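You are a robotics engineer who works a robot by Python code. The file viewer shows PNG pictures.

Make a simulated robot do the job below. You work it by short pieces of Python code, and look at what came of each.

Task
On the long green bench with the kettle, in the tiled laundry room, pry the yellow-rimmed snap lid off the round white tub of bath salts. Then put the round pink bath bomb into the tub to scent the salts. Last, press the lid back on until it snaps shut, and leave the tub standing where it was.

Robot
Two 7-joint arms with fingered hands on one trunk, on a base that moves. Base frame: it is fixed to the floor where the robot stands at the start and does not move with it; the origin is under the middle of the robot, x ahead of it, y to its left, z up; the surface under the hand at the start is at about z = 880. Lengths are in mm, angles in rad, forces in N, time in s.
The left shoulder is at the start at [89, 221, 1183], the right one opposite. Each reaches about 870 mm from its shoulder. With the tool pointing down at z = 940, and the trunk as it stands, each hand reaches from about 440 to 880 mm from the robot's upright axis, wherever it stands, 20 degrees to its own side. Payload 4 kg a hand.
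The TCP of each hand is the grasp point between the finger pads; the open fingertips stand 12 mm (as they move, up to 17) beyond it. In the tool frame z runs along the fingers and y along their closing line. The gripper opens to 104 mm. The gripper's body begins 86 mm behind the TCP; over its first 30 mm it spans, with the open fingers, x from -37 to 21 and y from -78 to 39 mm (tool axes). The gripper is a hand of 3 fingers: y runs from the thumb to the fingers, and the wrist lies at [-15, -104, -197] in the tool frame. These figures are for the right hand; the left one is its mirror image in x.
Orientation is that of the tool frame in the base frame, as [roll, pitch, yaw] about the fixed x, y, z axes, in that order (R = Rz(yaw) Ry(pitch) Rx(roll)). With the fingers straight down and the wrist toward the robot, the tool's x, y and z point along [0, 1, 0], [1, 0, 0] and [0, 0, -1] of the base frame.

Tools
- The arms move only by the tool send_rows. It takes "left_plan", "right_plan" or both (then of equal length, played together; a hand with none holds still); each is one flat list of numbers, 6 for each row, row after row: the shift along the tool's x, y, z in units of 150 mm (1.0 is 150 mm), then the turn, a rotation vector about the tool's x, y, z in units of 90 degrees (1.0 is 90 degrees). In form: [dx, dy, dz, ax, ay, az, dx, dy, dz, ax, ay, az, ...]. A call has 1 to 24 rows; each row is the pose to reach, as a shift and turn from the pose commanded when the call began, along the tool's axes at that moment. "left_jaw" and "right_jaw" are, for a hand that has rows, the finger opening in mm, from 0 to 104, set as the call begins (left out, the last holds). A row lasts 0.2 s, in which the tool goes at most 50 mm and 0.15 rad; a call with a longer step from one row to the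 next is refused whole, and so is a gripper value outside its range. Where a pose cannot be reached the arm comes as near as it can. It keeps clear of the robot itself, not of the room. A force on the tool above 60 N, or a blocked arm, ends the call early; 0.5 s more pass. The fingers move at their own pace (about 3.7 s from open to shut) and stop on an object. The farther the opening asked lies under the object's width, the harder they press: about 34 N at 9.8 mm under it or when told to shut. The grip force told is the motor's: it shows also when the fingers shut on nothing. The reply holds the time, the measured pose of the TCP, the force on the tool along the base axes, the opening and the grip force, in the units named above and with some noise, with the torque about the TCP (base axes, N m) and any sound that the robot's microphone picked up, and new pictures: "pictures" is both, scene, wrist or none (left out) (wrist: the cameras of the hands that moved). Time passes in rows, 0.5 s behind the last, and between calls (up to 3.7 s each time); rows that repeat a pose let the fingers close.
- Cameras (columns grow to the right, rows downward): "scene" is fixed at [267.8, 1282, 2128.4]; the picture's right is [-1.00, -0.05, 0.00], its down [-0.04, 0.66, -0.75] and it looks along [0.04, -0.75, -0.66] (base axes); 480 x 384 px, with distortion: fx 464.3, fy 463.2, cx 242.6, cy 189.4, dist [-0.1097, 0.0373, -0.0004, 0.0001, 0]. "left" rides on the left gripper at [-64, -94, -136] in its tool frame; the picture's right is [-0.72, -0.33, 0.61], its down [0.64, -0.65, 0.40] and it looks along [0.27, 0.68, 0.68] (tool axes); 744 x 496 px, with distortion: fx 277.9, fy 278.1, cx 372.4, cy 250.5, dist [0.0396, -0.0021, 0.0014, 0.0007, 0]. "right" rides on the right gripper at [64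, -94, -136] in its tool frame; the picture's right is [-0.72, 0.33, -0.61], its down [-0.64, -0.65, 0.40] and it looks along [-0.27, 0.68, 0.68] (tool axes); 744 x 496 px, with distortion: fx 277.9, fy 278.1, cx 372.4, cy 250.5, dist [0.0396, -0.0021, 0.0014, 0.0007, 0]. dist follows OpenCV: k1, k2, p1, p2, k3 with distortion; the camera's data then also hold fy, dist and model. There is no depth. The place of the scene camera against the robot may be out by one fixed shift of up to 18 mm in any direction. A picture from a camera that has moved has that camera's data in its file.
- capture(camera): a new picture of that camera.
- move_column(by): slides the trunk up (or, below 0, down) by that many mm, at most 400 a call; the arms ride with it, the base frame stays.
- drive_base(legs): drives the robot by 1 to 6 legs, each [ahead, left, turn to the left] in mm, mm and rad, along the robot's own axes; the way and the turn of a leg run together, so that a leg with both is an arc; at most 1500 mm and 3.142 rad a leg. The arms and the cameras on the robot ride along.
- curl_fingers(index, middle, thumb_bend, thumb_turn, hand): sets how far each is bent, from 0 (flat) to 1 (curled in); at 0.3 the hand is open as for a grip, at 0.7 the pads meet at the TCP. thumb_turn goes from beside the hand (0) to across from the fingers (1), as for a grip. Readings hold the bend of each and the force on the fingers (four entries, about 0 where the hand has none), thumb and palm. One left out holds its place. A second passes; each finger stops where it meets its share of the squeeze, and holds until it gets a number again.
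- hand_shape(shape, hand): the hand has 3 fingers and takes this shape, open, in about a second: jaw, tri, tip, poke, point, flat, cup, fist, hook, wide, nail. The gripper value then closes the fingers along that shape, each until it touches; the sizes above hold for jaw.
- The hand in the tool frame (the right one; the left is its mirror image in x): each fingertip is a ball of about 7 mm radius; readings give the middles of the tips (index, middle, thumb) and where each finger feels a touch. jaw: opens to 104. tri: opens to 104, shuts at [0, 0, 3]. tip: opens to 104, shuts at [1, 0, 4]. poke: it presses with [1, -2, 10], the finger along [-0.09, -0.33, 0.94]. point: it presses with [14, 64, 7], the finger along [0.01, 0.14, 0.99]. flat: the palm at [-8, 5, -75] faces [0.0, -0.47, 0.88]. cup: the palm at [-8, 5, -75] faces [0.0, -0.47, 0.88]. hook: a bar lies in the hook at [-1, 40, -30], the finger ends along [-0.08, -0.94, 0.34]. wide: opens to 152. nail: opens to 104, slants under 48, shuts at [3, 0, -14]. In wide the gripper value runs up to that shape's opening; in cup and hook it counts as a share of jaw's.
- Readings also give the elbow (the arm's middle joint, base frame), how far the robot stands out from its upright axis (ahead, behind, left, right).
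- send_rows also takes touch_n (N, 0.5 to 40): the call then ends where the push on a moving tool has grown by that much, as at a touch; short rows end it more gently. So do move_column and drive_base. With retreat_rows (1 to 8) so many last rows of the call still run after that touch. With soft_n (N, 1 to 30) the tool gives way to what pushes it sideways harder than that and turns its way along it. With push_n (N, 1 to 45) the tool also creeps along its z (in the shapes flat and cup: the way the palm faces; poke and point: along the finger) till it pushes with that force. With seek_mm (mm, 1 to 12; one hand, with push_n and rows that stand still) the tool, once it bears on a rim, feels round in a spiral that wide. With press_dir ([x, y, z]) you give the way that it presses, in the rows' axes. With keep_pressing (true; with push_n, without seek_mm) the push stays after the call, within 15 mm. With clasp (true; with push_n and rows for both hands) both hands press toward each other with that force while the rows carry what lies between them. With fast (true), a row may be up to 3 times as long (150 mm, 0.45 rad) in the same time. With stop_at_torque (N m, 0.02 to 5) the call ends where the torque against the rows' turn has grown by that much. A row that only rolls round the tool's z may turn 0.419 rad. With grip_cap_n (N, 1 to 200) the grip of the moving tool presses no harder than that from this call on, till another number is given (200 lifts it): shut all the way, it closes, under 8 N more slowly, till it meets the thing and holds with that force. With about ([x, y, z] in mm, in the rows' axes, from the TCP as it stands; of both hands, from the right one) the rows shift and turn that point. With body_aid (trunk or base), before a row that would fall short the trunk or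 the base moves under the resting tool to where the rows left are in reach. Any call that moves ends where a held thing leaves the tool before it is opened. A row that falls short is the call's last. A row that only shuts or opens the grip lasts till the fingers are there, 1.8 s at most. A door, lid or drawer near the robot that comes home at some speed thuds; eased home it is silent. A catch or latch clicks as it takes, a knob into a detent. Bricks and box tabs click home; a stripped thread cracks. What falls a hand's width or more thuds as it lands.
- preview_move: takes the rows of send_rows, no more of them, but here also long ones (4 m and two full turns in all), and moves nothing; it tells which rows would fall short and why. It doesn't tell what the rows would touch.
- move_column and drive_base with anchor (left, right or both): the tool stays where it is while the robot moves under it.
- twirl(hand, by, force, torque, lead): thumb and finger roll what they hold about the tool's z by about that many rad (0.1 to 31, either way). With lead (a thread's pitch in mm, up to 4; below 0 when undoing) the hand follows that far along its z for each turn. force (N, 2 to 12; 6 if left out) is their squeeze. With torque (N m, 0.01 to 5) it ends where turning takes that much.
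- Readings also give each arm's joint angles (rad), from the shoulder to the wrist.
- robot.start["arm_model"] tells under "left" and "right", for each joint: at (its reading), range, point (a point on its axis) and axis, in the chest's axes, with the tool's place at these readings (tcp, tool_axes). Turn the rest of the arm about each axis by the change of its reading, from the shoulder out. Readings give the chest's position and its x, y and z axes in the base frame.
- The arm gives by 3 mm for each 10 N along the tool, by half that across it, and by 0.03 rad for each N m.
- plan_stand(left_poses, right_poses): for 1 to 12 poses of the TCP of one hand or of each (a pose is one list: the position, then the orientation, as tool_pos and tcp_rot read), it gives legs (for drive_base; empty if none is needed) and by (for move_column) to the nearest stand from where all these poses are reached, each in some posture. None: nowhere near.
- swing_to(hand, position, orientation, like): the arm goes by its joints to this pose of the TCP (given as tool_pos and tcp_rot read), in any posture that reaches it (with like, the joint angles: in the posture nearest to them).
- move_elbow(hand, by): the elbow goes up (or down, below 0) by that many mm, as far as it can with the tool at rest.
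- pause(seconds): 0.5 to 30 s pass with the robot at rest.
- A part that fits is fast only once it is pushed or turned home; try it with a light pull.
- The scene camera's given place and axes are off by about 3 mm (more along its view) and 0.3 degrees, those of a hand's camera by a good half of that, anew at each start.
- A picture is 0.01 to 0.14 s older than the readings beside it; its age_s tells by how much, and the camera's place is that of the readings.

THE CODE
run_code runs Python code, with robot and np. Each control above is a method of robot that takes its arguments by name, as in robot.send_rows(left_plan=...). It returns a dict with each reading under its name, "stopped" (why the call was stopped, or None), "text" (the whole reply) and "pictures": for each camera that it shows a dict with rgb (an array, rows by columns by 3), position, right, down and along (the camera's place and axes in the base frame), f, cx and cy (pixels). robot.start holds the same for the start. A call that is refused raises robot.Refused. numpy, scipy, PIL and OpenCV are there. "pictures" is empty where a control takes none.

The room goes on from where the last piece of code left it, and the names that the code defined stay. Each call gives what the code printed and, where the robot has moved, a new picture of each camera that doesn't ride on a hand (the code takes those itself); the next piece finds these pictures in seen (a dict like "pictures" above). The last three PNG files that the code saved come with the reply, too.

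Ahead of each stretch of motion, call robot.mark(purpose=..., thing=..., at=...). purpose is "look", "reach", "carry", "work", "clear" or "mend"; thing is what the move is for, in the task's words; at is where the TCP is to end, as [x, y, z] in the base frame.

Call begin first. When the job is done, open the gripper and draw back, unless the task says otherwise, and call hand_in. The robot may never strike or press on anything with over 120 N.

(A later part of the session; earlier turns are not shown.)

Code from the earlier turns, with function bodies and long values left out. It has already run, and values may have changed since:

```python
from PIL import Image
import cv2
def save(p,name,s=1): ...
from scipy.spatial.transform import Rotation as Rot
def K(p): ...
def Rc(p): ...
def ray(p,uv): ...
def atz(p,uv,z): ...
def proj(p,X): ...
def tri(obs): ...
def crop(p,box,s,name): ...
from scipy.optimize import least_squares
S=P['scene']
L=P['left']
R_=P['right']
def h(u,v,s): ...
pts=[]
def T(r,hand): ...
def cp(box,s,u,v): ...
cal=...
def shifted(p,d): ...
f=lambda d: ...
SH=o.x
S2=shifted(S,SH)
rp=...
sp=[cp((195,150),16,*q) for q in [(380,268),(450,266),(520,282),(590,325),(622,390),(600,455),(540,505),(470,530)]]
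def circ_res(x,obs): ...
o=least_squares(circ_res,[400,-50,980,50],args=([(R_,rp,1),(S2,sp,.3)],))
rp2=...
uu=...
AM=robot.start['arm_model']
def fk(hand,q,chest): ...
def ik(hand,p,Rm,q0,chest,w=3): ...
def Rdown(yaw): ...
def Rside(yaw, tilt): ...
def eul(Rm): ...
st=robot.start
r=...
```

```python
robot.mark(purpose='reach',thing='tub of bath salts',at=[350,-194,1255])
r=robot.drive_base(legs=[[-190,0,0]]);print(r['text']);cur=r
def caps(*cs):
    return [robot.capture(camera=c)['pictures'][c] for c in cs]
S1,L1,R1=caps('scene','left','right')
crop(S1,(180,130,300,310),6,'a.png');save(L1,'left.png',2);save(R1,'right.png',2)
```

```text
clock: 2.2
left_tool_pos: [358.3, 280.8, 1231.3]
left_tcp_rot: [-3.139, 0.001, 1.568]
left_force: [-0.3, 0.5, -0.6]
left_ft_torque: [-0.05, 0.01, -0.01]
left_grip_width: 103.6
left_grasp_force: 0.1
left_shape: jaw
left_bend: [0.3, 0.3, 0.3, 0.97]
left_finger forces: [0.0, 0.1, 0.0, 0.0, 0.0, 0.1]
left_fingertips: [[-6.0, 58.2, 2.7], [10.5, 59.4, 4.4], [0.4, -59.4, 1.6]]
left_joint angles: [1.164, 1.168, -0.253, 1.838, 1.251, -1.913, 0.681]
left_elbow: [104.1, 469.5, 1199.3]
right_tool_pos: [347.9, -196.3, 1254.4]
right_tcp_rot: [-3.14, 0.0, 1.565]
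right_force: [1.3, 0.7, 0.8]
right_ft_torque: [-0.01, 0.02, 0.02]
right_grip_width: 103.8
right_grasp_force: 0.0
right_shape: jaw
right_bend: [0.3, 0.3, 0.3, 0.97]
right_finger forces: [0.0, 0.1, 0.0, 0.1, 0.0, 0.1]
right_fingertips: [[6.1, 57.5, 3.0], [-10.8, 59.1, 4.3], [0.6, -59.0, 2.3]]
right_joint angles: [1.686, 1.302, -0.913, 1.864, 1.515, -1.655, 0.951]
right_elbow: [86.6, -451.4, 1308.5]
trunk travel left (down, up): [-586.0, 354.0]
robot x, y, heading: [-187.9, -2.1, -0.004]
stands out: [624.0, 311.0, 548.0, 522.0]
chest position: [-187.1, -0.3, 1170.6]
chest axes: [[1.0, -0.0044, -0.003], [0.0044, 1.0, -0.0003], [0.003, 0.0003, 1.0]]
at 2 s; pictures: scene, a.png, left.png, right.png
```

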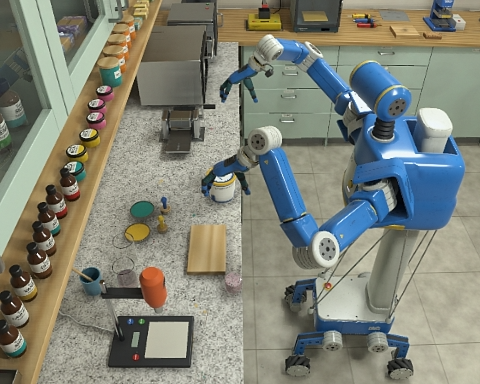

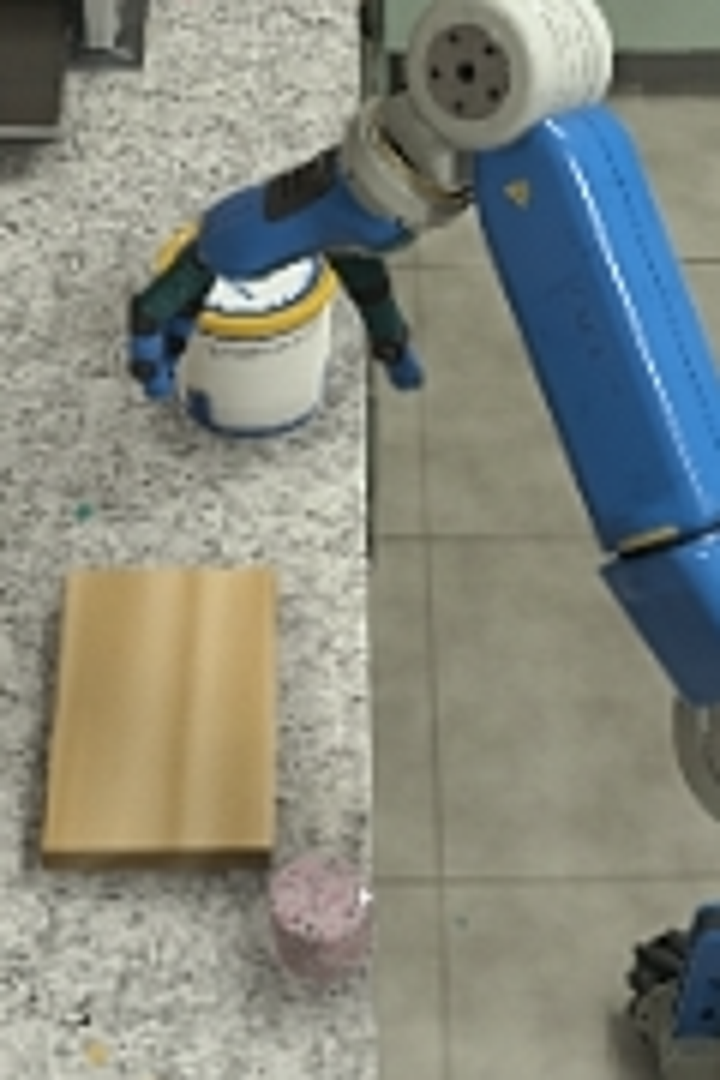

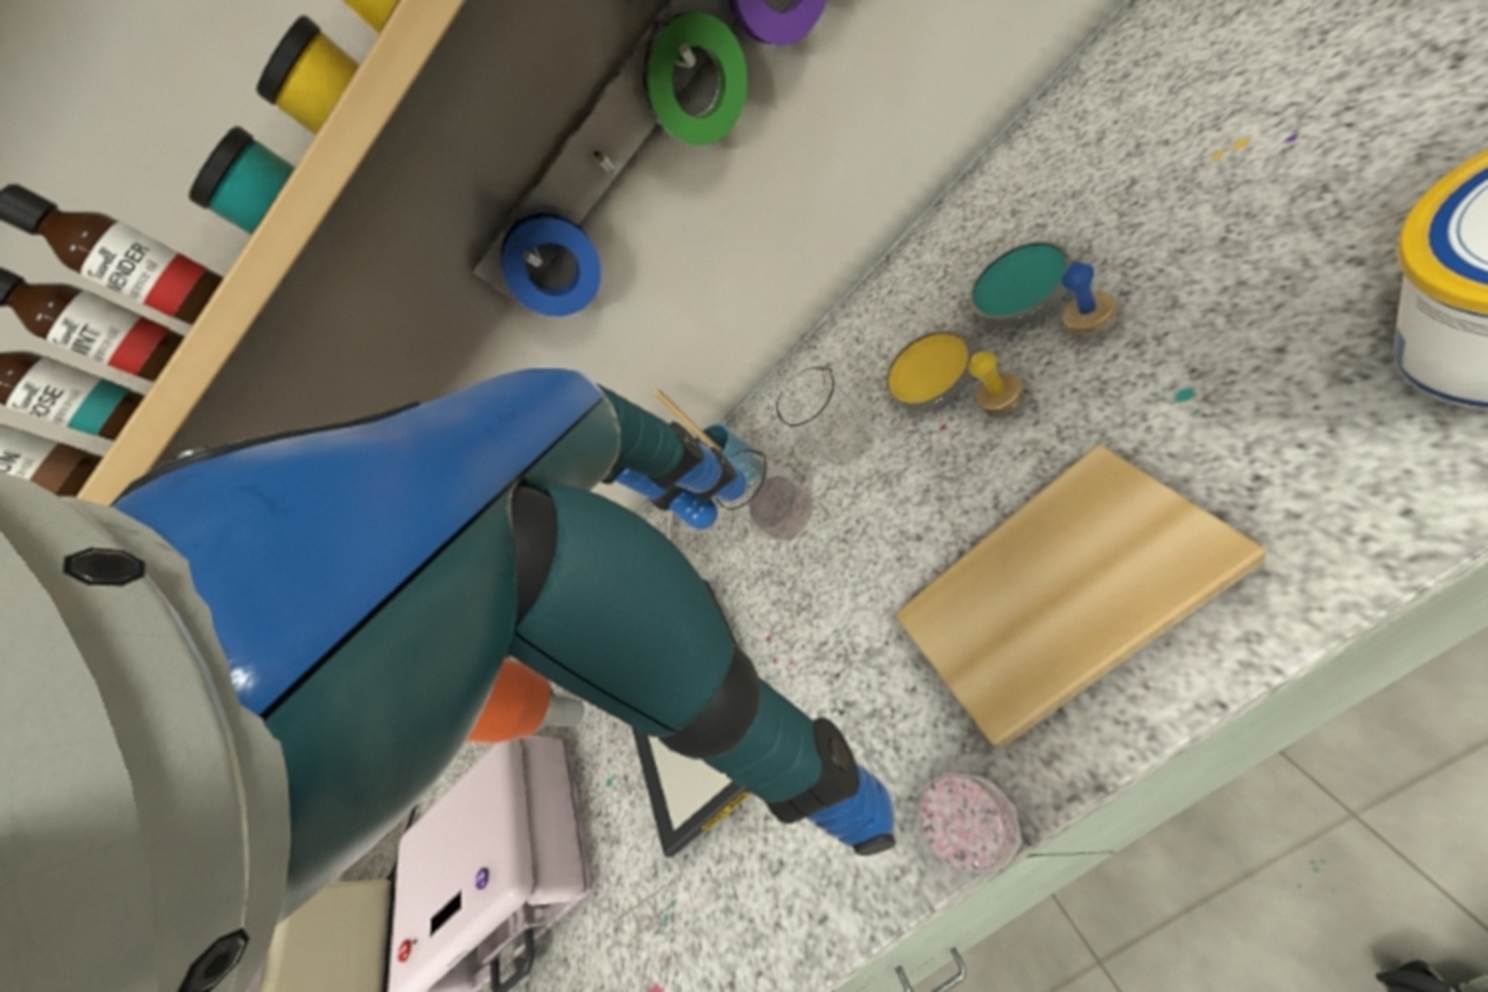

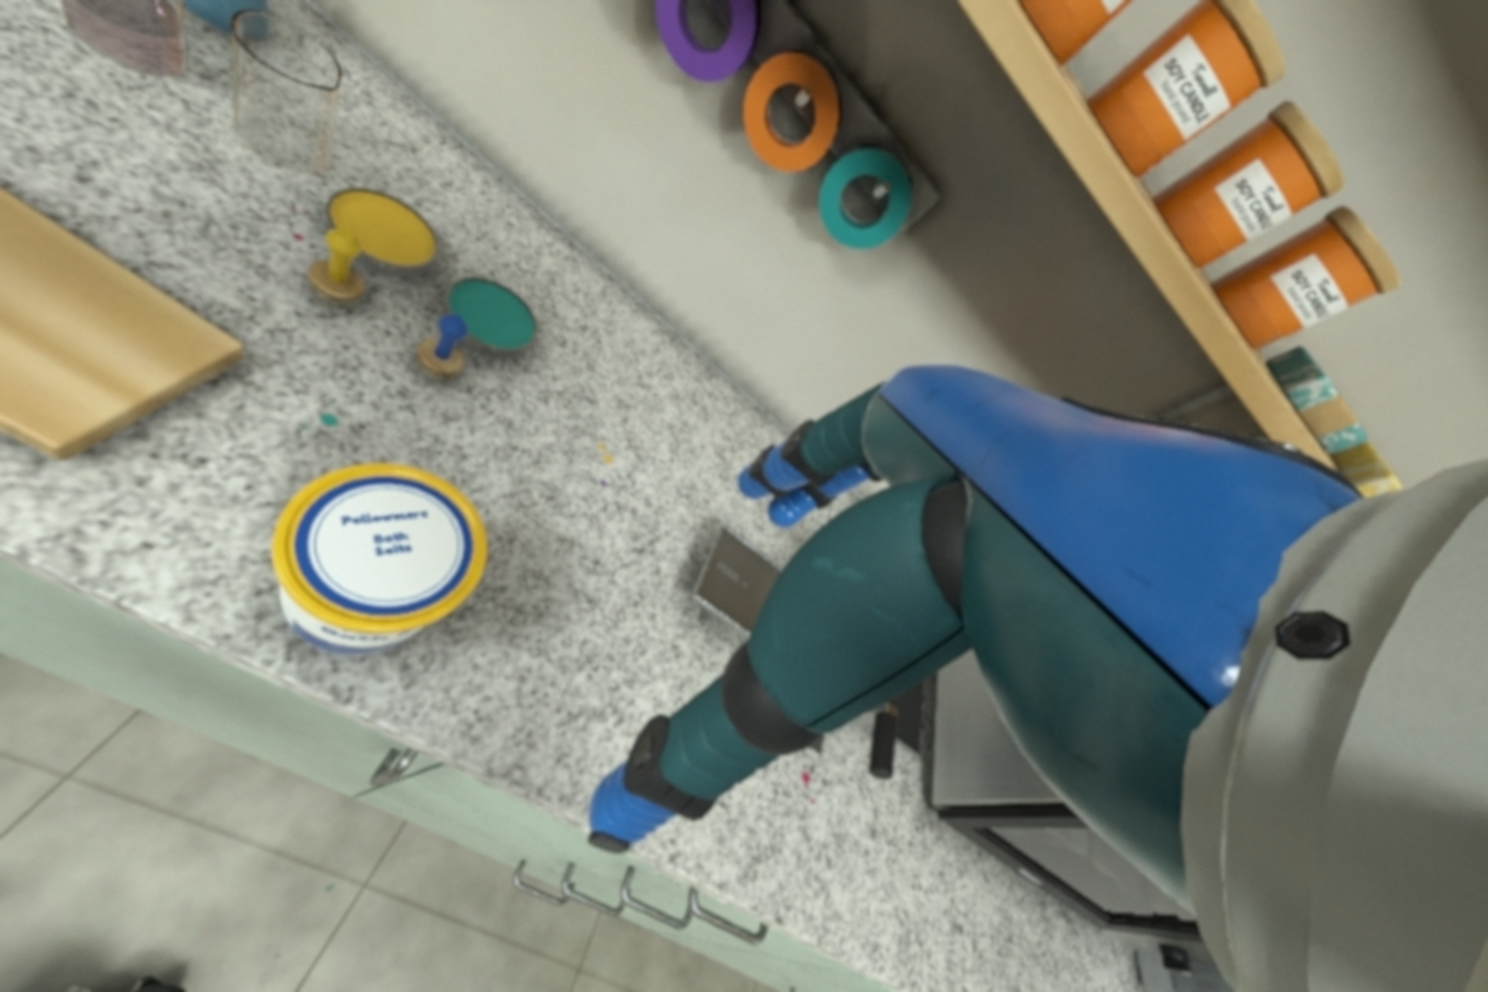

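```python
crop(R1,(125,220,255,340),9,'a.png');crop(L1,(680,65,744,215),8,'b.png');crop(L1,(445,370,525,450),12,'c.png')
print(tri([(L1,h(1185,396,2)),(R1,h(329,419,2)),(R_,h(54,600,2))]))
print(tri([(L1,h(1292,137,2)),(R1,h(603,482,2)),(R_,h(497,624,2))]))
print(tri([(L1,h(943,427,2)),(R1,h(298,237,2)),(R_,h(50,329,2)),(L,h(1086,559,2))]))
print(tri([(L1,h(1102,446,2)),(R1,h(242,349,2)),(L,h(1376,640,2))]))
print(tri([(L1,h(1265,550,2)),(R1,h(58,447,2))]))
```

```text
(array([511.33635633,  34.50460068, 883.41080553]), [array([-0.3,  0.1]), array([0.5, 0.2]), array([-0.7,  0.1])])
(array([ 638.88353446, -172.42352378,  885.74008935]), [array([0.5, 0.6]), array([ 0.8, -0.2]), array([-0.6, -0.2])])
(array([638.46980265, 174.66212598, 884.48279409]), [array([ 0.4, -0.1]), array([ 0.8, -0.2]), array([-0.4,  0.2]), array([-0.5,  0.7])])
(array([508.62380944, 103.08415202, 901.72986369]), [array([ 0.5, -0.2]), array([ 0.9, -0.2]), array([-0.3,  1.2])])
(array([384.77360537,  96.77816704, 904.21182763]), [array([-0.,  0.]), array([0.1, 0. ])])
at 2 s; pictures: a.png, b.png, c.png
```

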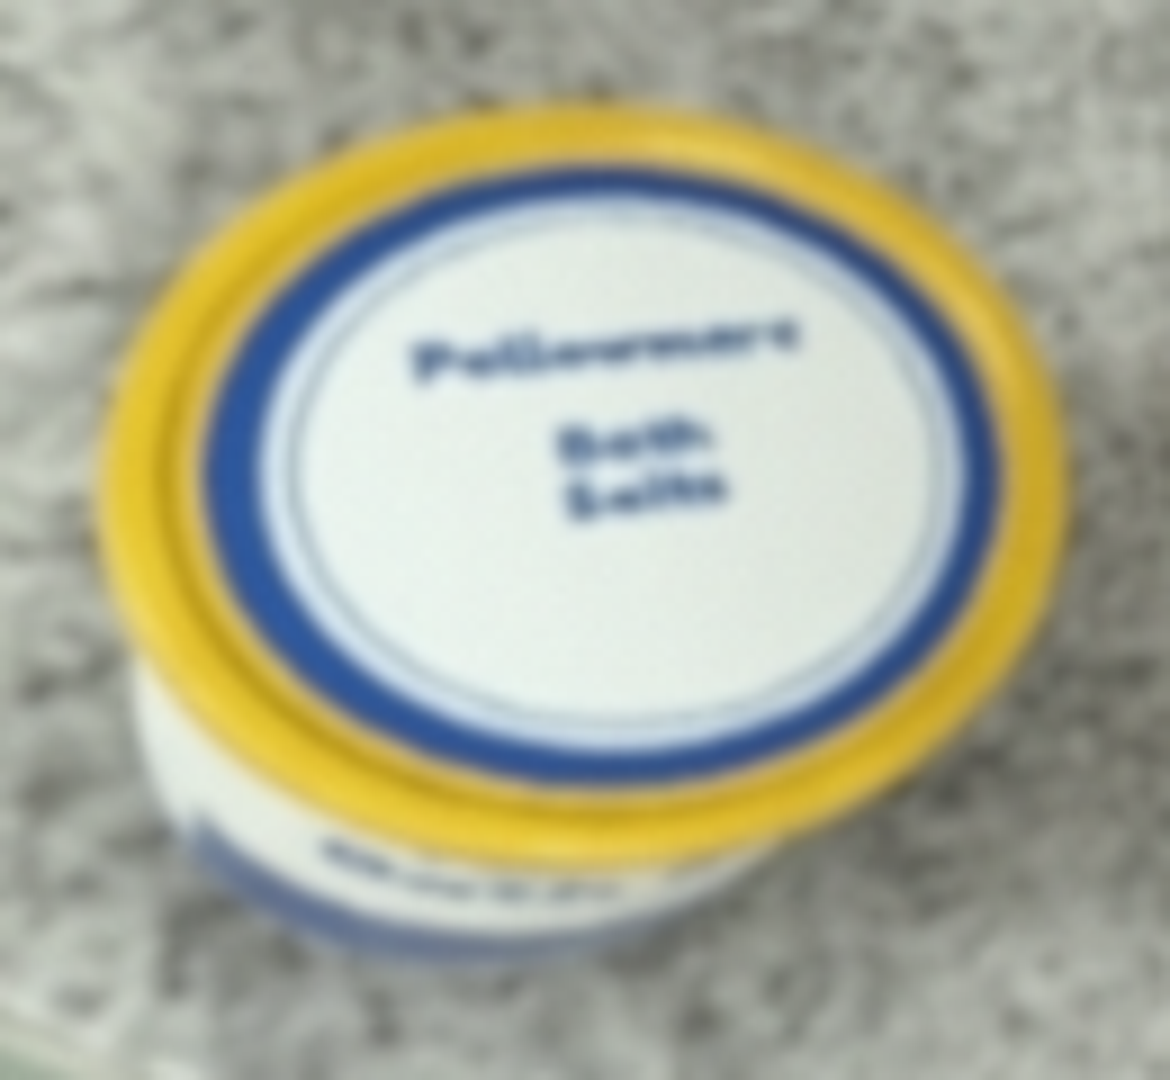

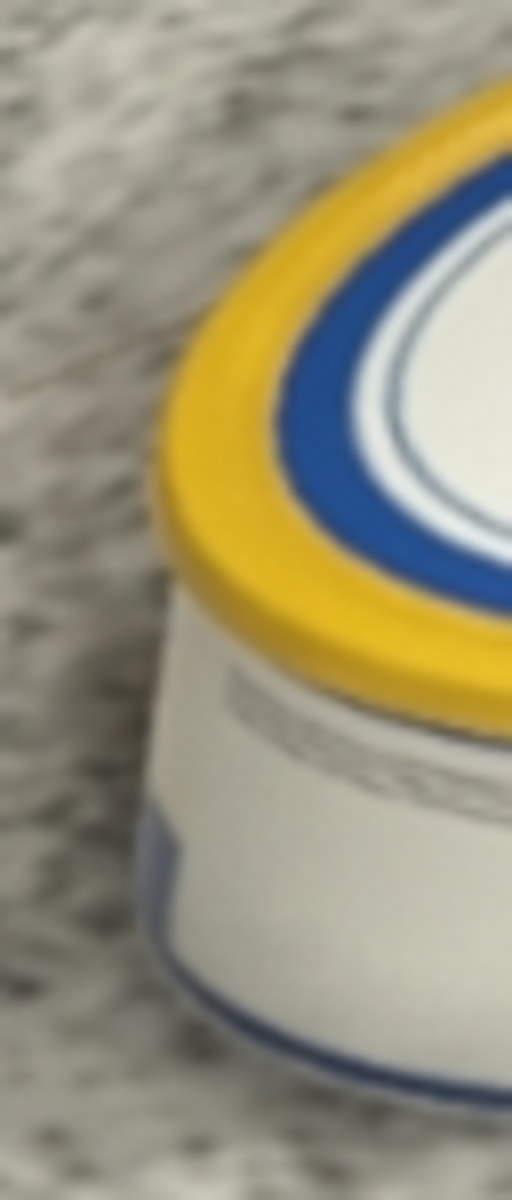

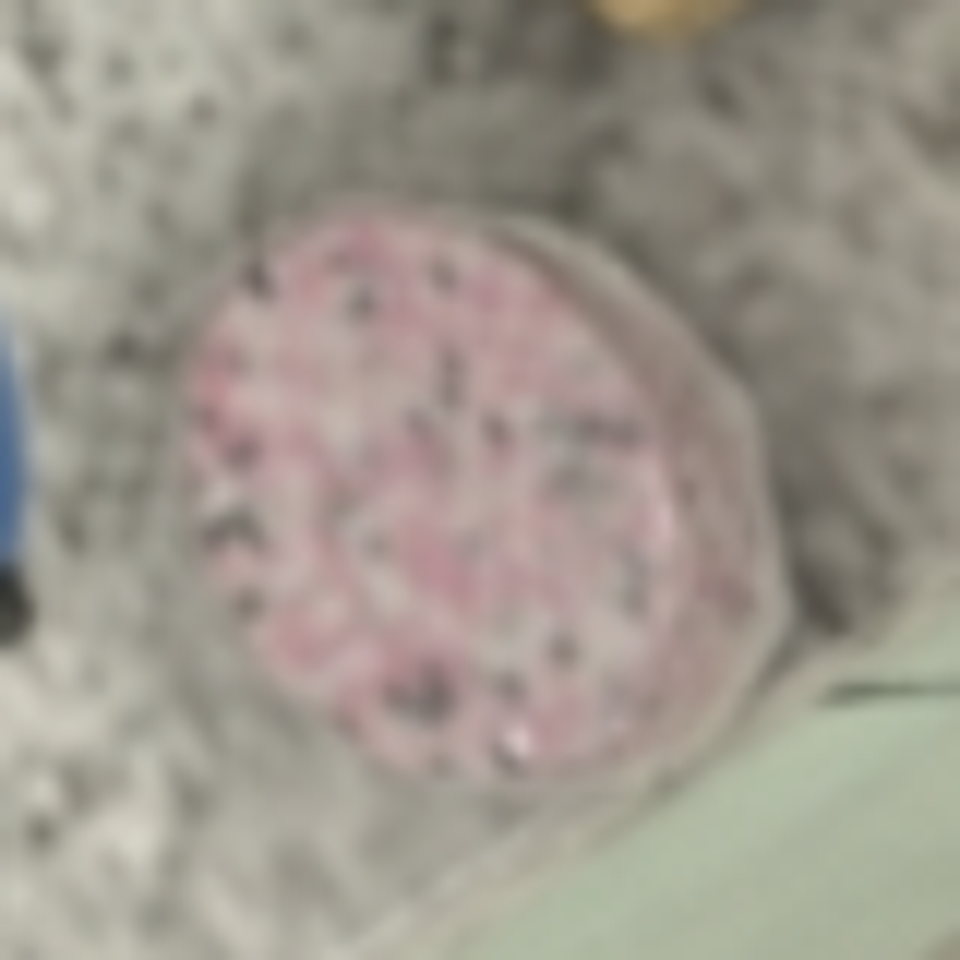

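```python
rp1=[cp((125,220),9,*q) for q in [(200,470),(235,330),(330,235),(460,180),(610,163),(780,195),(910,278),(985,390),(1002,490),(965,620),(860,725),(720,780),(600,790),(440,760),(310,685),(225,580)]]
lp1=[cp((680,65),8,*q) for q in [(508,152),(430,205),(350,275),(295,350),(276,425),(295,495),(350,552),(430,595),(508,617)]]
o=least_squares(circ_res,[400,-50,980,50],args=([(R_,rp,1),(S2,sp,.2),(R1,rp1,1),(L1,lp1,1)],));print(o.x,o.fun.round(1))
C=o.x[:2];ZT=o.x[2]
def circle(c,z,r,n=120):
    a=np.linspace(0,2*np.pi,n);return np.c_[c[0]+r*np.cos(a),c[1]+r*np.sin(a),np.full(n,z)]
def overlay(p,box,s,curves,name):
    im=Image.fromarray(p['rgb']).crop(box); im=np.array(im.resize((im.width*s,im.height*s),Image.BICUBIC))
    cols=[(255,0,0),(0,255,0),(0,255,255),(255,0,255),(255,255,255),(0,0,0)]
    for i,c in enumerate(curves):
        uv=(proj(p,c)-box[:2]+.5)*s-.5
        for u in uv:
            if abs(u).max()<1e4: cv2.circle(im,(int(u[0]),int(u[1])),2,cols[i%6],-1)
    Image.fromarray(im).save(name)
cv=[circle(C,ZT-4,57.5),circle(C,ZT-11,57.5),circle(C,886,50),circle(C,ZT-20,52)]
overlay(R1,(125,220,255,340),9,cv,'a.png');overlay(L1,(680,65,744,215),8,cv,'b.png');overlay(shifted(S1,SH),(195,155,250,210),18,cv,'c.png')
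bp=[cp((445,370),12,*q) for q in [(190,400),(240,270),(370,212),(500,250),(600,340),(665,470),(675,600),(625,730),(520,780),(400,760),(290,680),(210,550)]]
bs=[cp((180,215),12,*q) for q in [(542,772),(570,715),(640,690),(715,715),(742,772),(715,835),(640,858),(570,832)]]
o=least_squares(circ_res,[340,350,925,27],args=([(L1,bp,1),(S2,bs,.4)],));print(o.x,o.fun.round(1))
```

```text
[413.06441827 -82.51687698 992.39202544  48.15309193] [-0.3  0.1  0.2  0.5  0.5  0.3  0.2  0.9  1.3  0.5 -0.3 -0.6  1.2  1.1
  0.8  0.3 -0.1 -0.5 -0.5 -0.4  0.1  0.9  0.7 -0.2 -0.8 -0.9 -1.4 -1.6
 -1.3 -0.3  0.2  0.1 -0.2 -0.3 -0.3  0.   0.5  0.4  0.5  0.6  0.4  0.2
 -0.1 -0.2 -0.6]
[338.22398664 355.1578137  928.23632013  27.19613674] [ 0.   0.7  0.2 -0.3 -0.4 -0.2 -0.1  0.7  0.2 -0.3 -0.5 -0.3 -0.4  0.1
  0.3  0.1 -0.1  0.5  0.3 -0.2]
at 2 s; pictures: a.png, b.png, c.png
```

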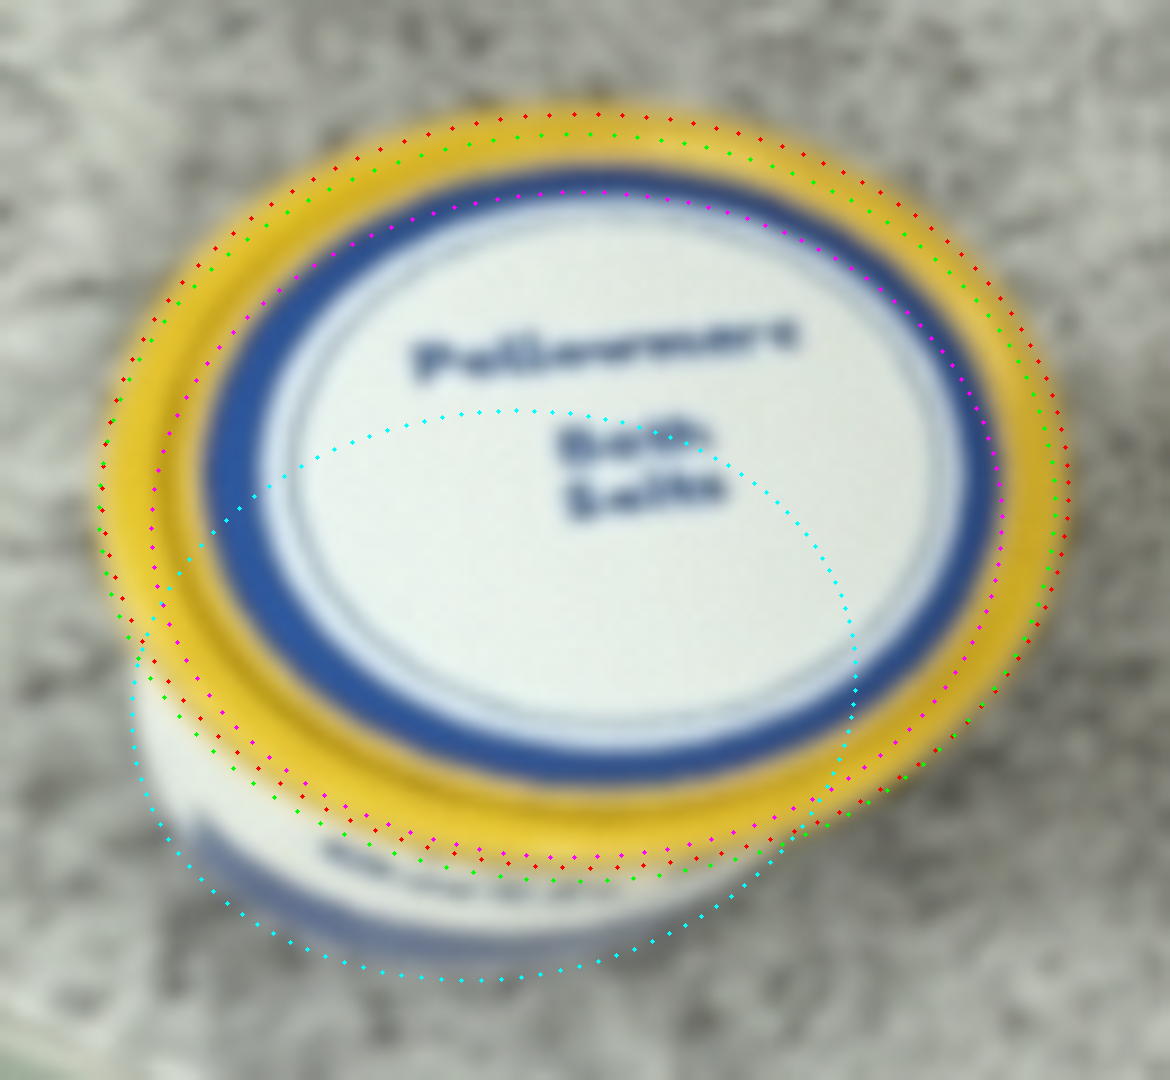

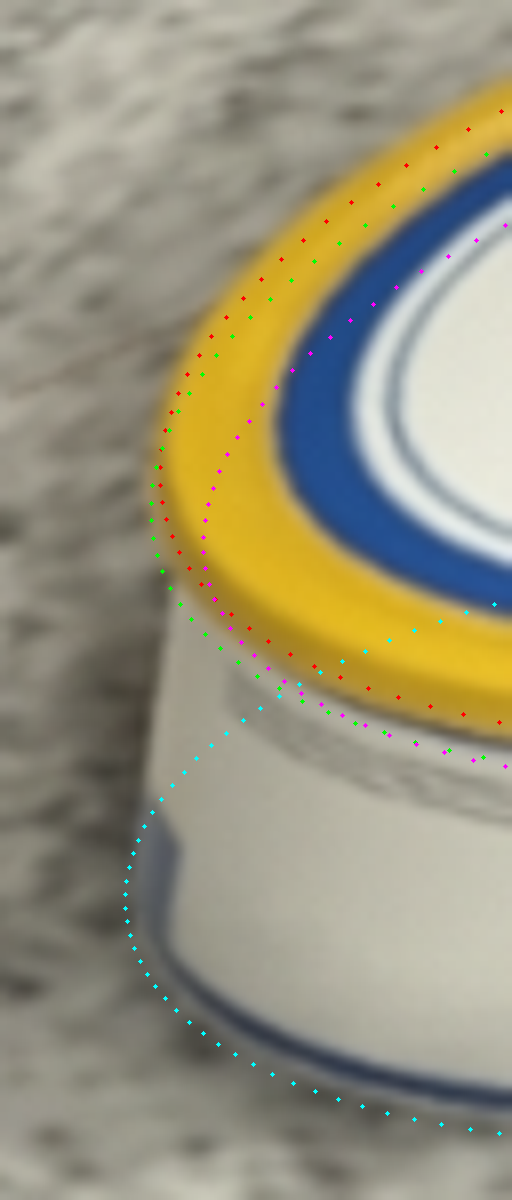

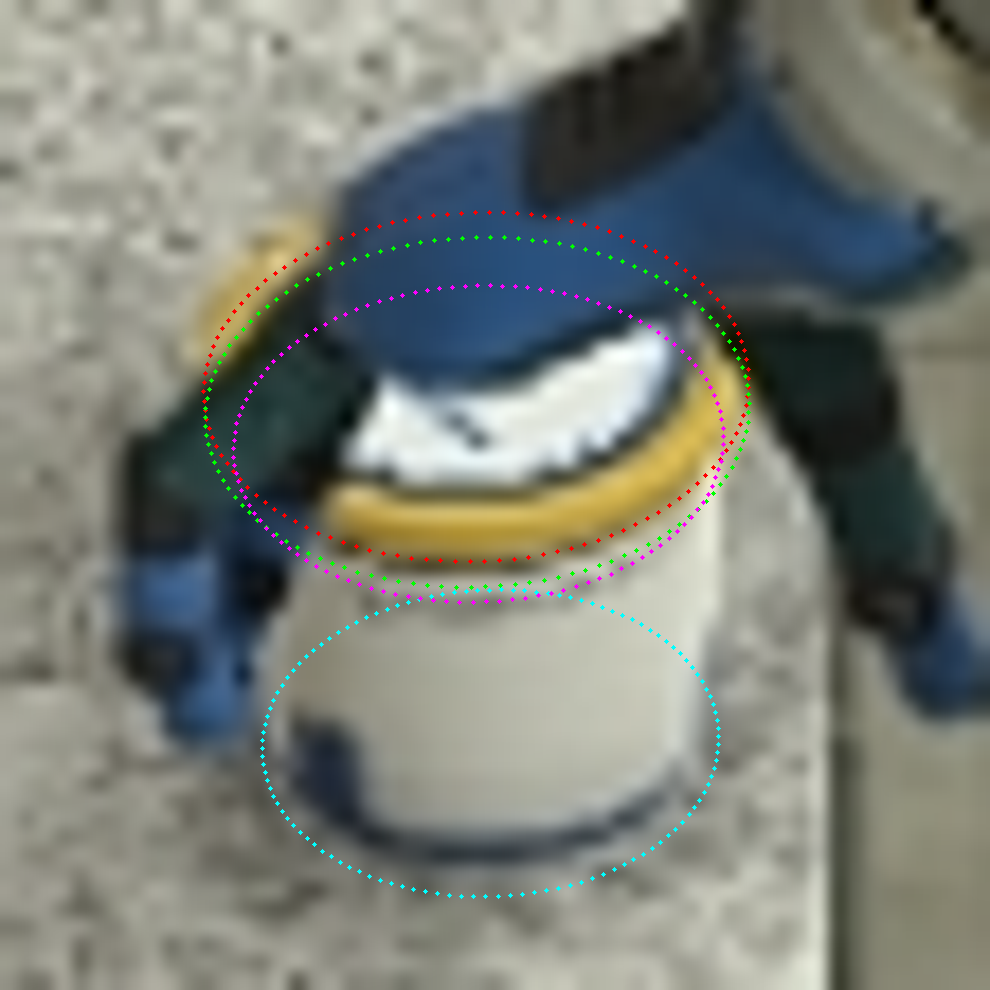

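```python
from scipy.interpolate import CubicSpline
from scipy.spatial.transform import Slerp
def path(p0,R0,ways,R1,n,rspan=(0,1)):
    W=np.array([p0]+[np.array(w,float) for w in ways]);d=np.r_[0,np.cumsum(np.linalg.norm(np.diff(W,axis=0),axis=1)+1e-6)];d/=d[-1]
    cs=CubicSpline(d,W,bc_type='natural');t=np.arange(1,n+1)/n
    ease=lambda t:0.35*t+0.65*(3*t**2-2*t**3)
    s=np.clip(ease(t),0,1);sr=np.clip(ease(np.clip((t-rspan[0])/(rspan[1]-rspan[0]),0,1)),0,1)
    sl=Slerp([0,1],Rot.from_matrix([R0,R1]))
    return [(cs(a),sl(b).as_matrix()) for a,b in zip(s,sr)]
def rows(p0,R0,poses):
    out=[]
    for p,Rm in poses:
        out+=list(R0.T@(p-p0)/150)+list(Rot.from_matrix(R0.T@Rm).as_rotvec()/(np.pi/2))
    return [float(x) for x in out]
def plan(hand,ways,R1,n,rspan=(0,1),frm=None):
    p0,R0=frm if frm is not None else T(cur,hand)
    return rows(p0,R0,path(p0,R0,ways,R0 if R1 is None else R1,n,rspan))
def show(r,hands=('left','right')):
    print('stopped:',r['stopped'])
    for l in r['text'].split('\n'):
        if l.startswith(('chest axes','stands out','trunk')): continue
        if l.startswith(('left_','right_')) and not l.startswith(tuple(hands)): continue
        print(l)
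RL=Rside(5,15)
GL=np.array([C[0],C[1],934.])+RL[:,2]*12
preL=GL-RL[:,2]*105
RR=Rdown(0)
preR=np.array([C[0],C[1],1065.])
lp=plan('left',[[400,130,1060],preL],RL,15,(0,0.9));rp_=plan('right',[preR],RR,15)
print(GL,preL)
print(robot.preview_move(left_plan=lp,right_plan=rp_)['text'])
p0,R0=T(cur,'left');p1,R1_=T(cur,'right')
print(robot.preview_move(left_plan=lp+rows(p0,R0,[(GL,RL),(GL,RL)]),right_plan=rp_+rows(p1,R1_,[(preR,RR),(preR-[0,0,80],RR)]))['text'])
```

```text
[414.07465006 -94.06387922 930.89417146] [405.23512186   6.9723904  958.07017119]
every row is in reach
left fingertips at the last pose, as now bent (base frame): [[461.0, 7.0, 965.0], [462.0, 11.0, 948.0], [345.0, 0.0, 959.0]]
right fingertips at the last pose, as now bent (base frame): [[470.0, -77.0, 1064.0], [471.0, -94.0, 1063.0], [353.0, -83.0, 1065.0]]
every row is in reach
left fingertips at the last pose, as now bent (base frame): [[470.0, -94.0, 937.0], [471.0, -90.0, 921.0], [353.0, -101.0, 932.0]]
right fingertips at the last pose, as now bent (base frame): [[470.0, -77.0, 984.0], [471.0, -94.0, 983.0], [353.0, -83.0, 985.0]]
at 2 s; pictures: scene
```

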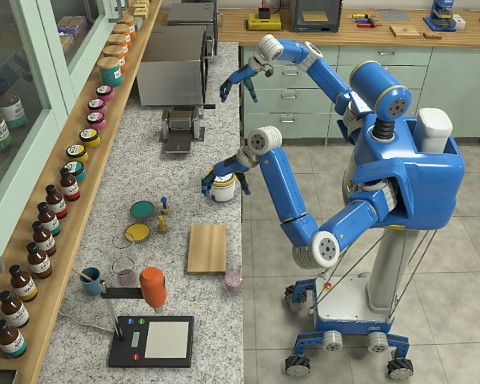

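```python
robot.mark(purpose='reach',thing='tub of bath salts and its snap lid',at=preL.tolist())
robot.hand_shape(shape='wide',hand='left');cur=robot.hand_shape(shape='wide',hand='right')
lp=plan('left',[[400,130,1060],preL],RL,15,(0,0.9));rp_=plan('right',[preR],RR,15)
cur=robot.send_rows(left_plan=lp,right_plan=rp_,left_jaw=146,right_jaw=138);show(cur)
S3,L2,R2=caps('scene','left','right')
crop(S3,(180,110,300,250),8,'a.png');save(L2,'left.png',2);save(R2,'right.png',2)
```

```text
stopped: None
clock: 8.2
left_tool_pos: [402.2, 4.9, 960.1]
left_tcp_rot: [3.141, 1.306, 1.654]
left_force: [-0.5, 0.6, -0.1]
left_ft_torque: [-0.02, -0.02, 0.02]
left_grip_width: 146.8
left_grasp_force: 0.0
left_shape: wide
left_bend: [0.17, 0.18, 0.0, 1.0]
left_finger forces: [0.0, 0.1, 0.0, 0.0, 0.0, 0.0]
left_fingertips: [[-5.5, 78.7, -12.3], [10.8, 80.3, -11.3], [-0.8, -81.0, -11.7]]
left_joint angles: [0.332, 0.471, -0.38, 1.861, 0.976, -0.613, 1.051]
left_elbow: [15.6, 351.2, 907.2]
right_tool_pos: [409.5, -82.0, 1067.2]
right_tcp_rot: [-3.14, 0.0, 1.565]
right_force: [-0.5, 0.4, 0.2]
right_ft_torque: [0.02, 0.01, -0.03]
right_grip_width: 138.9
right_grasp_force: 0.1
right_shape: wide
right_bend: [0.2, 0.2, 0.0, 1.0]
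right_finger forces: [0.0, 0.1, 0.0, 0.1, 0.0, 0.0]
right_fingertips: [[6.3, 75.0, -7.5], [-10.8, 76.4, -7.1], [-0.6, -77.0, -8.7]]
right_joint angles: [1.491, 0.949, -1.147, 1.866, 1.114, -1.45, 1.246]
right_elbow: [168.8, -385.5, 1230.7]
left joints allow a turn about the tool's z of: [0.175, -2.618]
right joints allow a turn about the tool's z of: [2.443, -2.618]
robot x, y, heading: [-187.8, -2.1, -0.004]
chest position: [-187.4, -0.5, 1171.0]
at 8 s; pictures: scene, a.png, left.png, right.png
```

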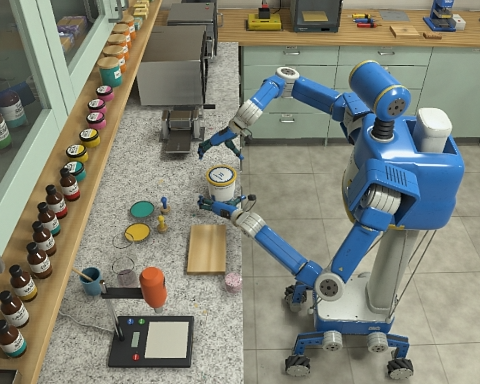

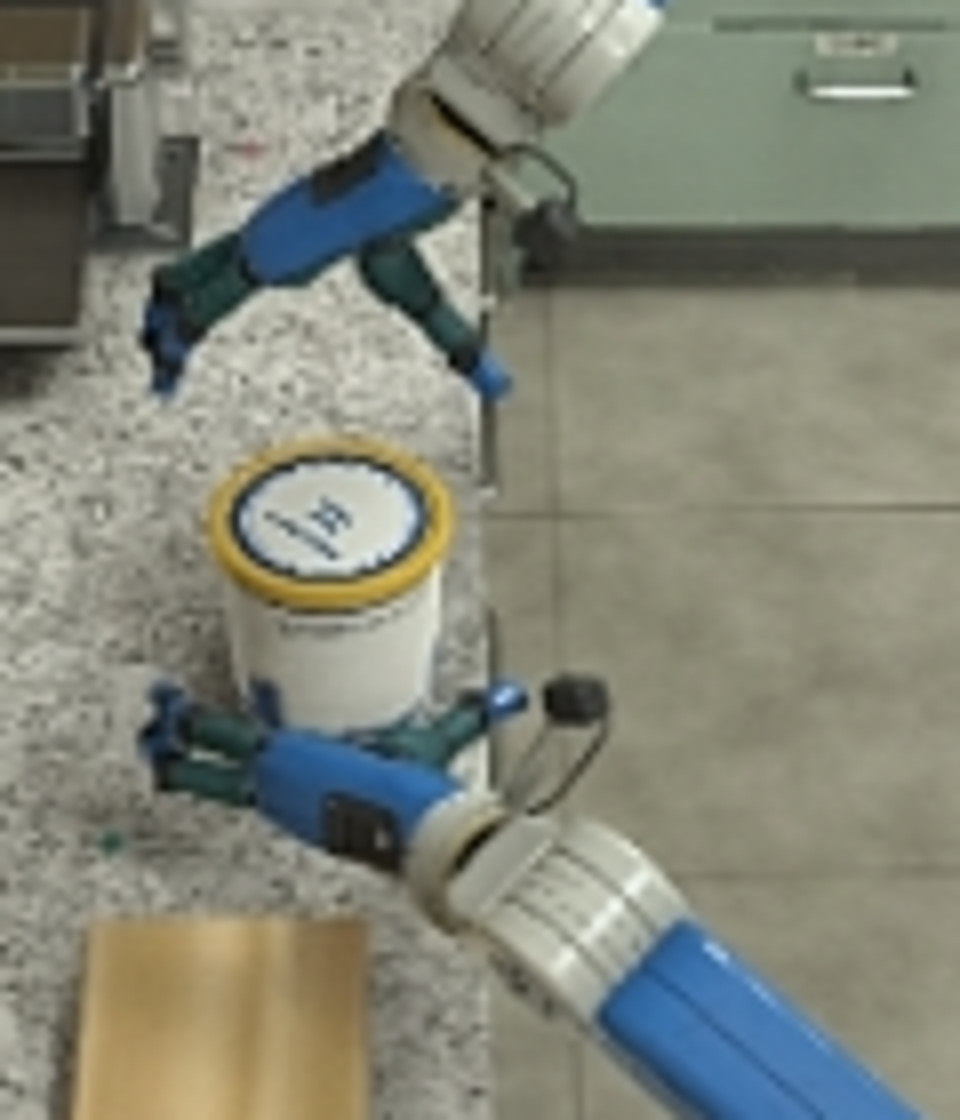

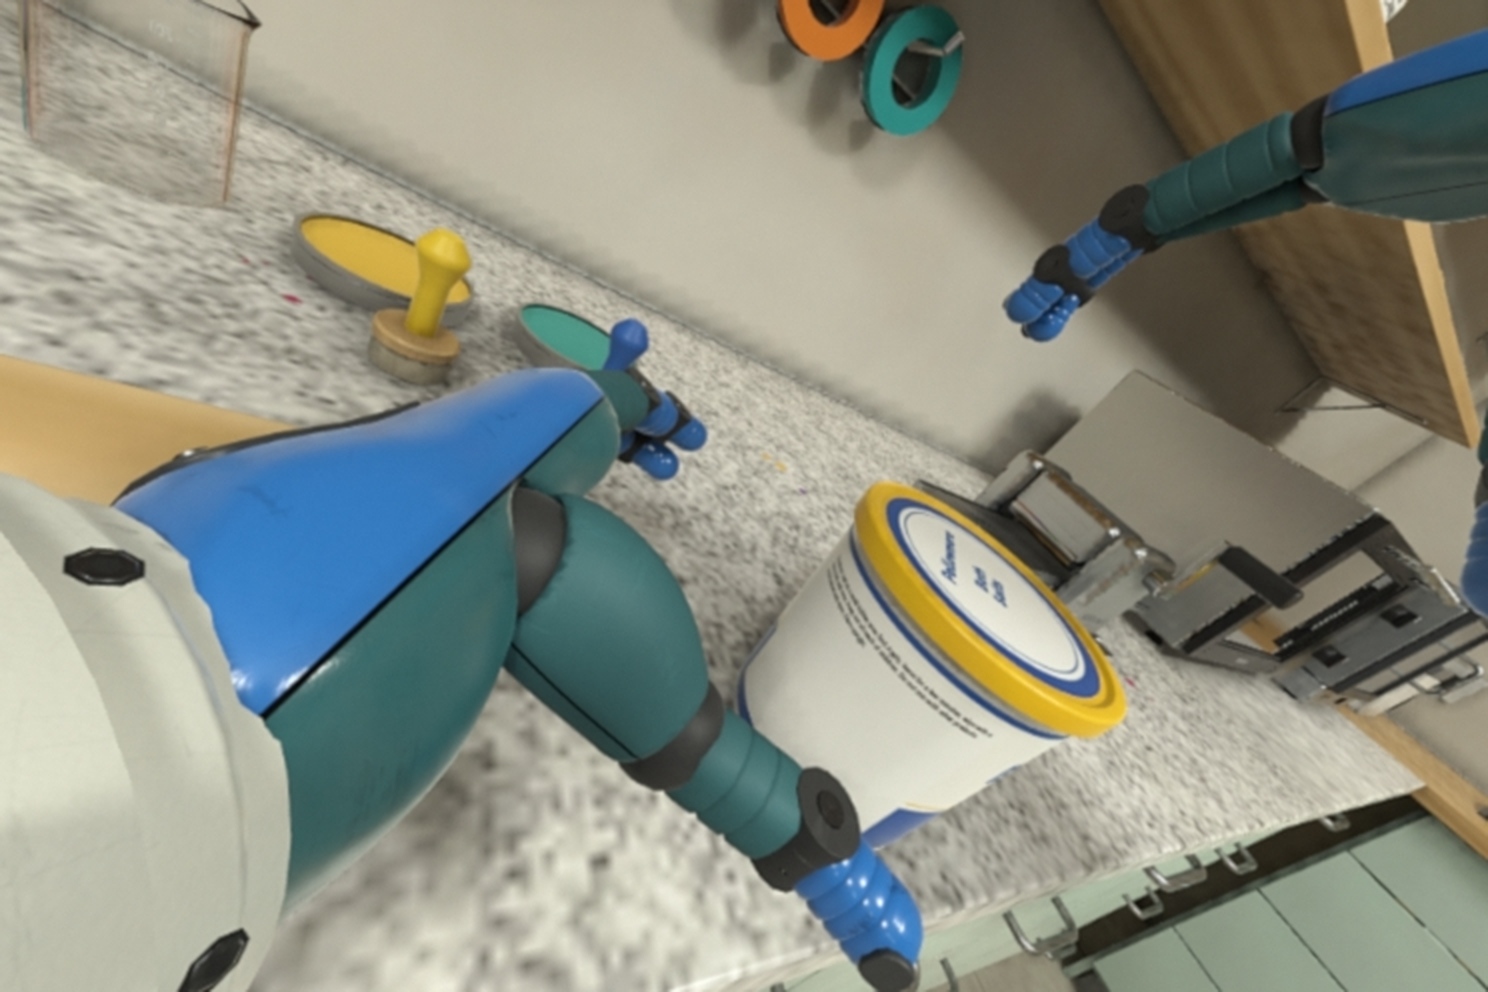

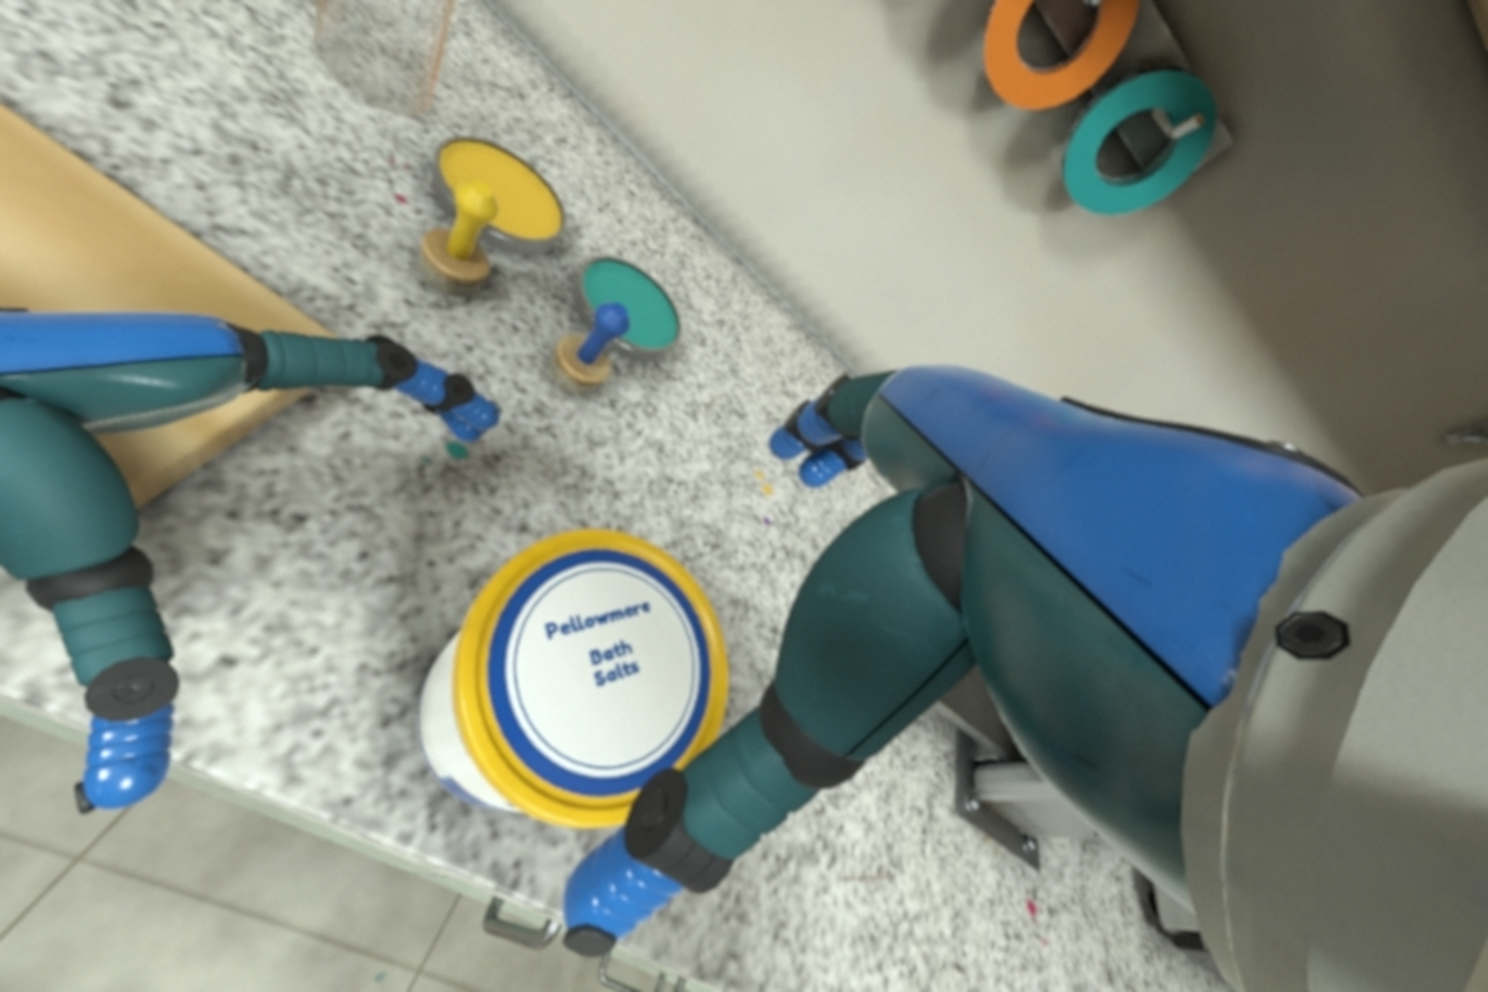

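```python
from scipy.ndimage import map_coordinates
def edge_pts(p,c,z,r0,r1,angs,kind='by'):
    # subpixel blue->yellow boundary along radial lines
    im=p['rgb'].astype(float);ch=(im[...,0]-im[...,2])
    out=[]
    for a in np.radians(angs):
        rs=np.linspace(r0,r1,80);X=np.c_[c[0]+rs*np.cos(a),c[1]+rs*np.sin(a),np.full(80,z)]
        uv=proj(p,X)
        if (uv<1).any() or (uv[:,0]>im.shape[1]-2).any() or (uv[:,1]>im.shape[0]-2).any(): continue
        v=map_coordinates(ch,[uv[:,1],uv[:,0]],order=1)
        i=v.argmin();j=i+v[i:].argmax()
        if v[i]>-35 or v[j]<110: continue
        th=(v[i]+v[j])/2;k=i+np.argmax(v[i:]>th);out.append(uv[k-1]+(uv[k]-uv[k-1])*(th-v[k-1])/(v[k]-v[k-1]))
    return np.array(out)
E={}
for n,p in [('R0',R_),('R1',R1),('R2',R2),('L1',L1),('L2',L2)]:
    E[n]=(p,edge_pts(p,C,ZT,36,60,np.arange(0,360,6)),1);print(n,len(E[n][1]))
for ks in [['R0','R1','R2'],['L1','L2'],['R2','L2'],list(E)]:
    o=least_squares(circ_res,[413,-82,992,48],args=([E[k] for k in ks],),loss='soft_l1');print(ks,o.x.round(1),o.fun.std().round(2))
for k in E:
    o=least_squares(lambda x:circ_res(np.r_[x,48.],[E[k]]),[413,-82,992],loss='soft_l1');print(k,o.x.round(1),o.fun.std().round(2))
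    if k=='L2': cl=o.x
    if k=='R2': cr=o.x
cv=[circle(cl,cl[2],57.5),circle(cl,cl[2]-8,57.5),circle(cl,886,47),circle(cl,cl[2]-15,53)]
overlay(L2,(350,225,580,440),5,cv,'a.png')
crop(L2,(350,225,580,440),5,'b.png')
crop(L2,(480,20,744,190),5,'c.png')
```

```text
R0 25
R1 60
R2 56
L1 9
L2 38
['R0', 'R1', 'R2'] [413.2 -82.2 988.2  48.2] 0.89
['L1', 'L2'] [413.  -88.1 990.9  49.4] 1.34
['R2', 'L2'] [409.2 -81.7 993.   47.2] 0.35
['R0', 'R1', 'R2', 'L1', 'L2'] [411.4 -82.4 992.4  47.9] 1.4
R0 [413.8 -82.5 990.5] 0.03
R1 [413.2 -82.  990.3] 0.11
R2 [411.4 -82.8 988.8] 0.08
L1 [412.9 -80.7 995.2] 0.02
L2 [410.2 -84.2 992.3] 0.17
at 8 s; pictures: a.png, b.png, c.png
```

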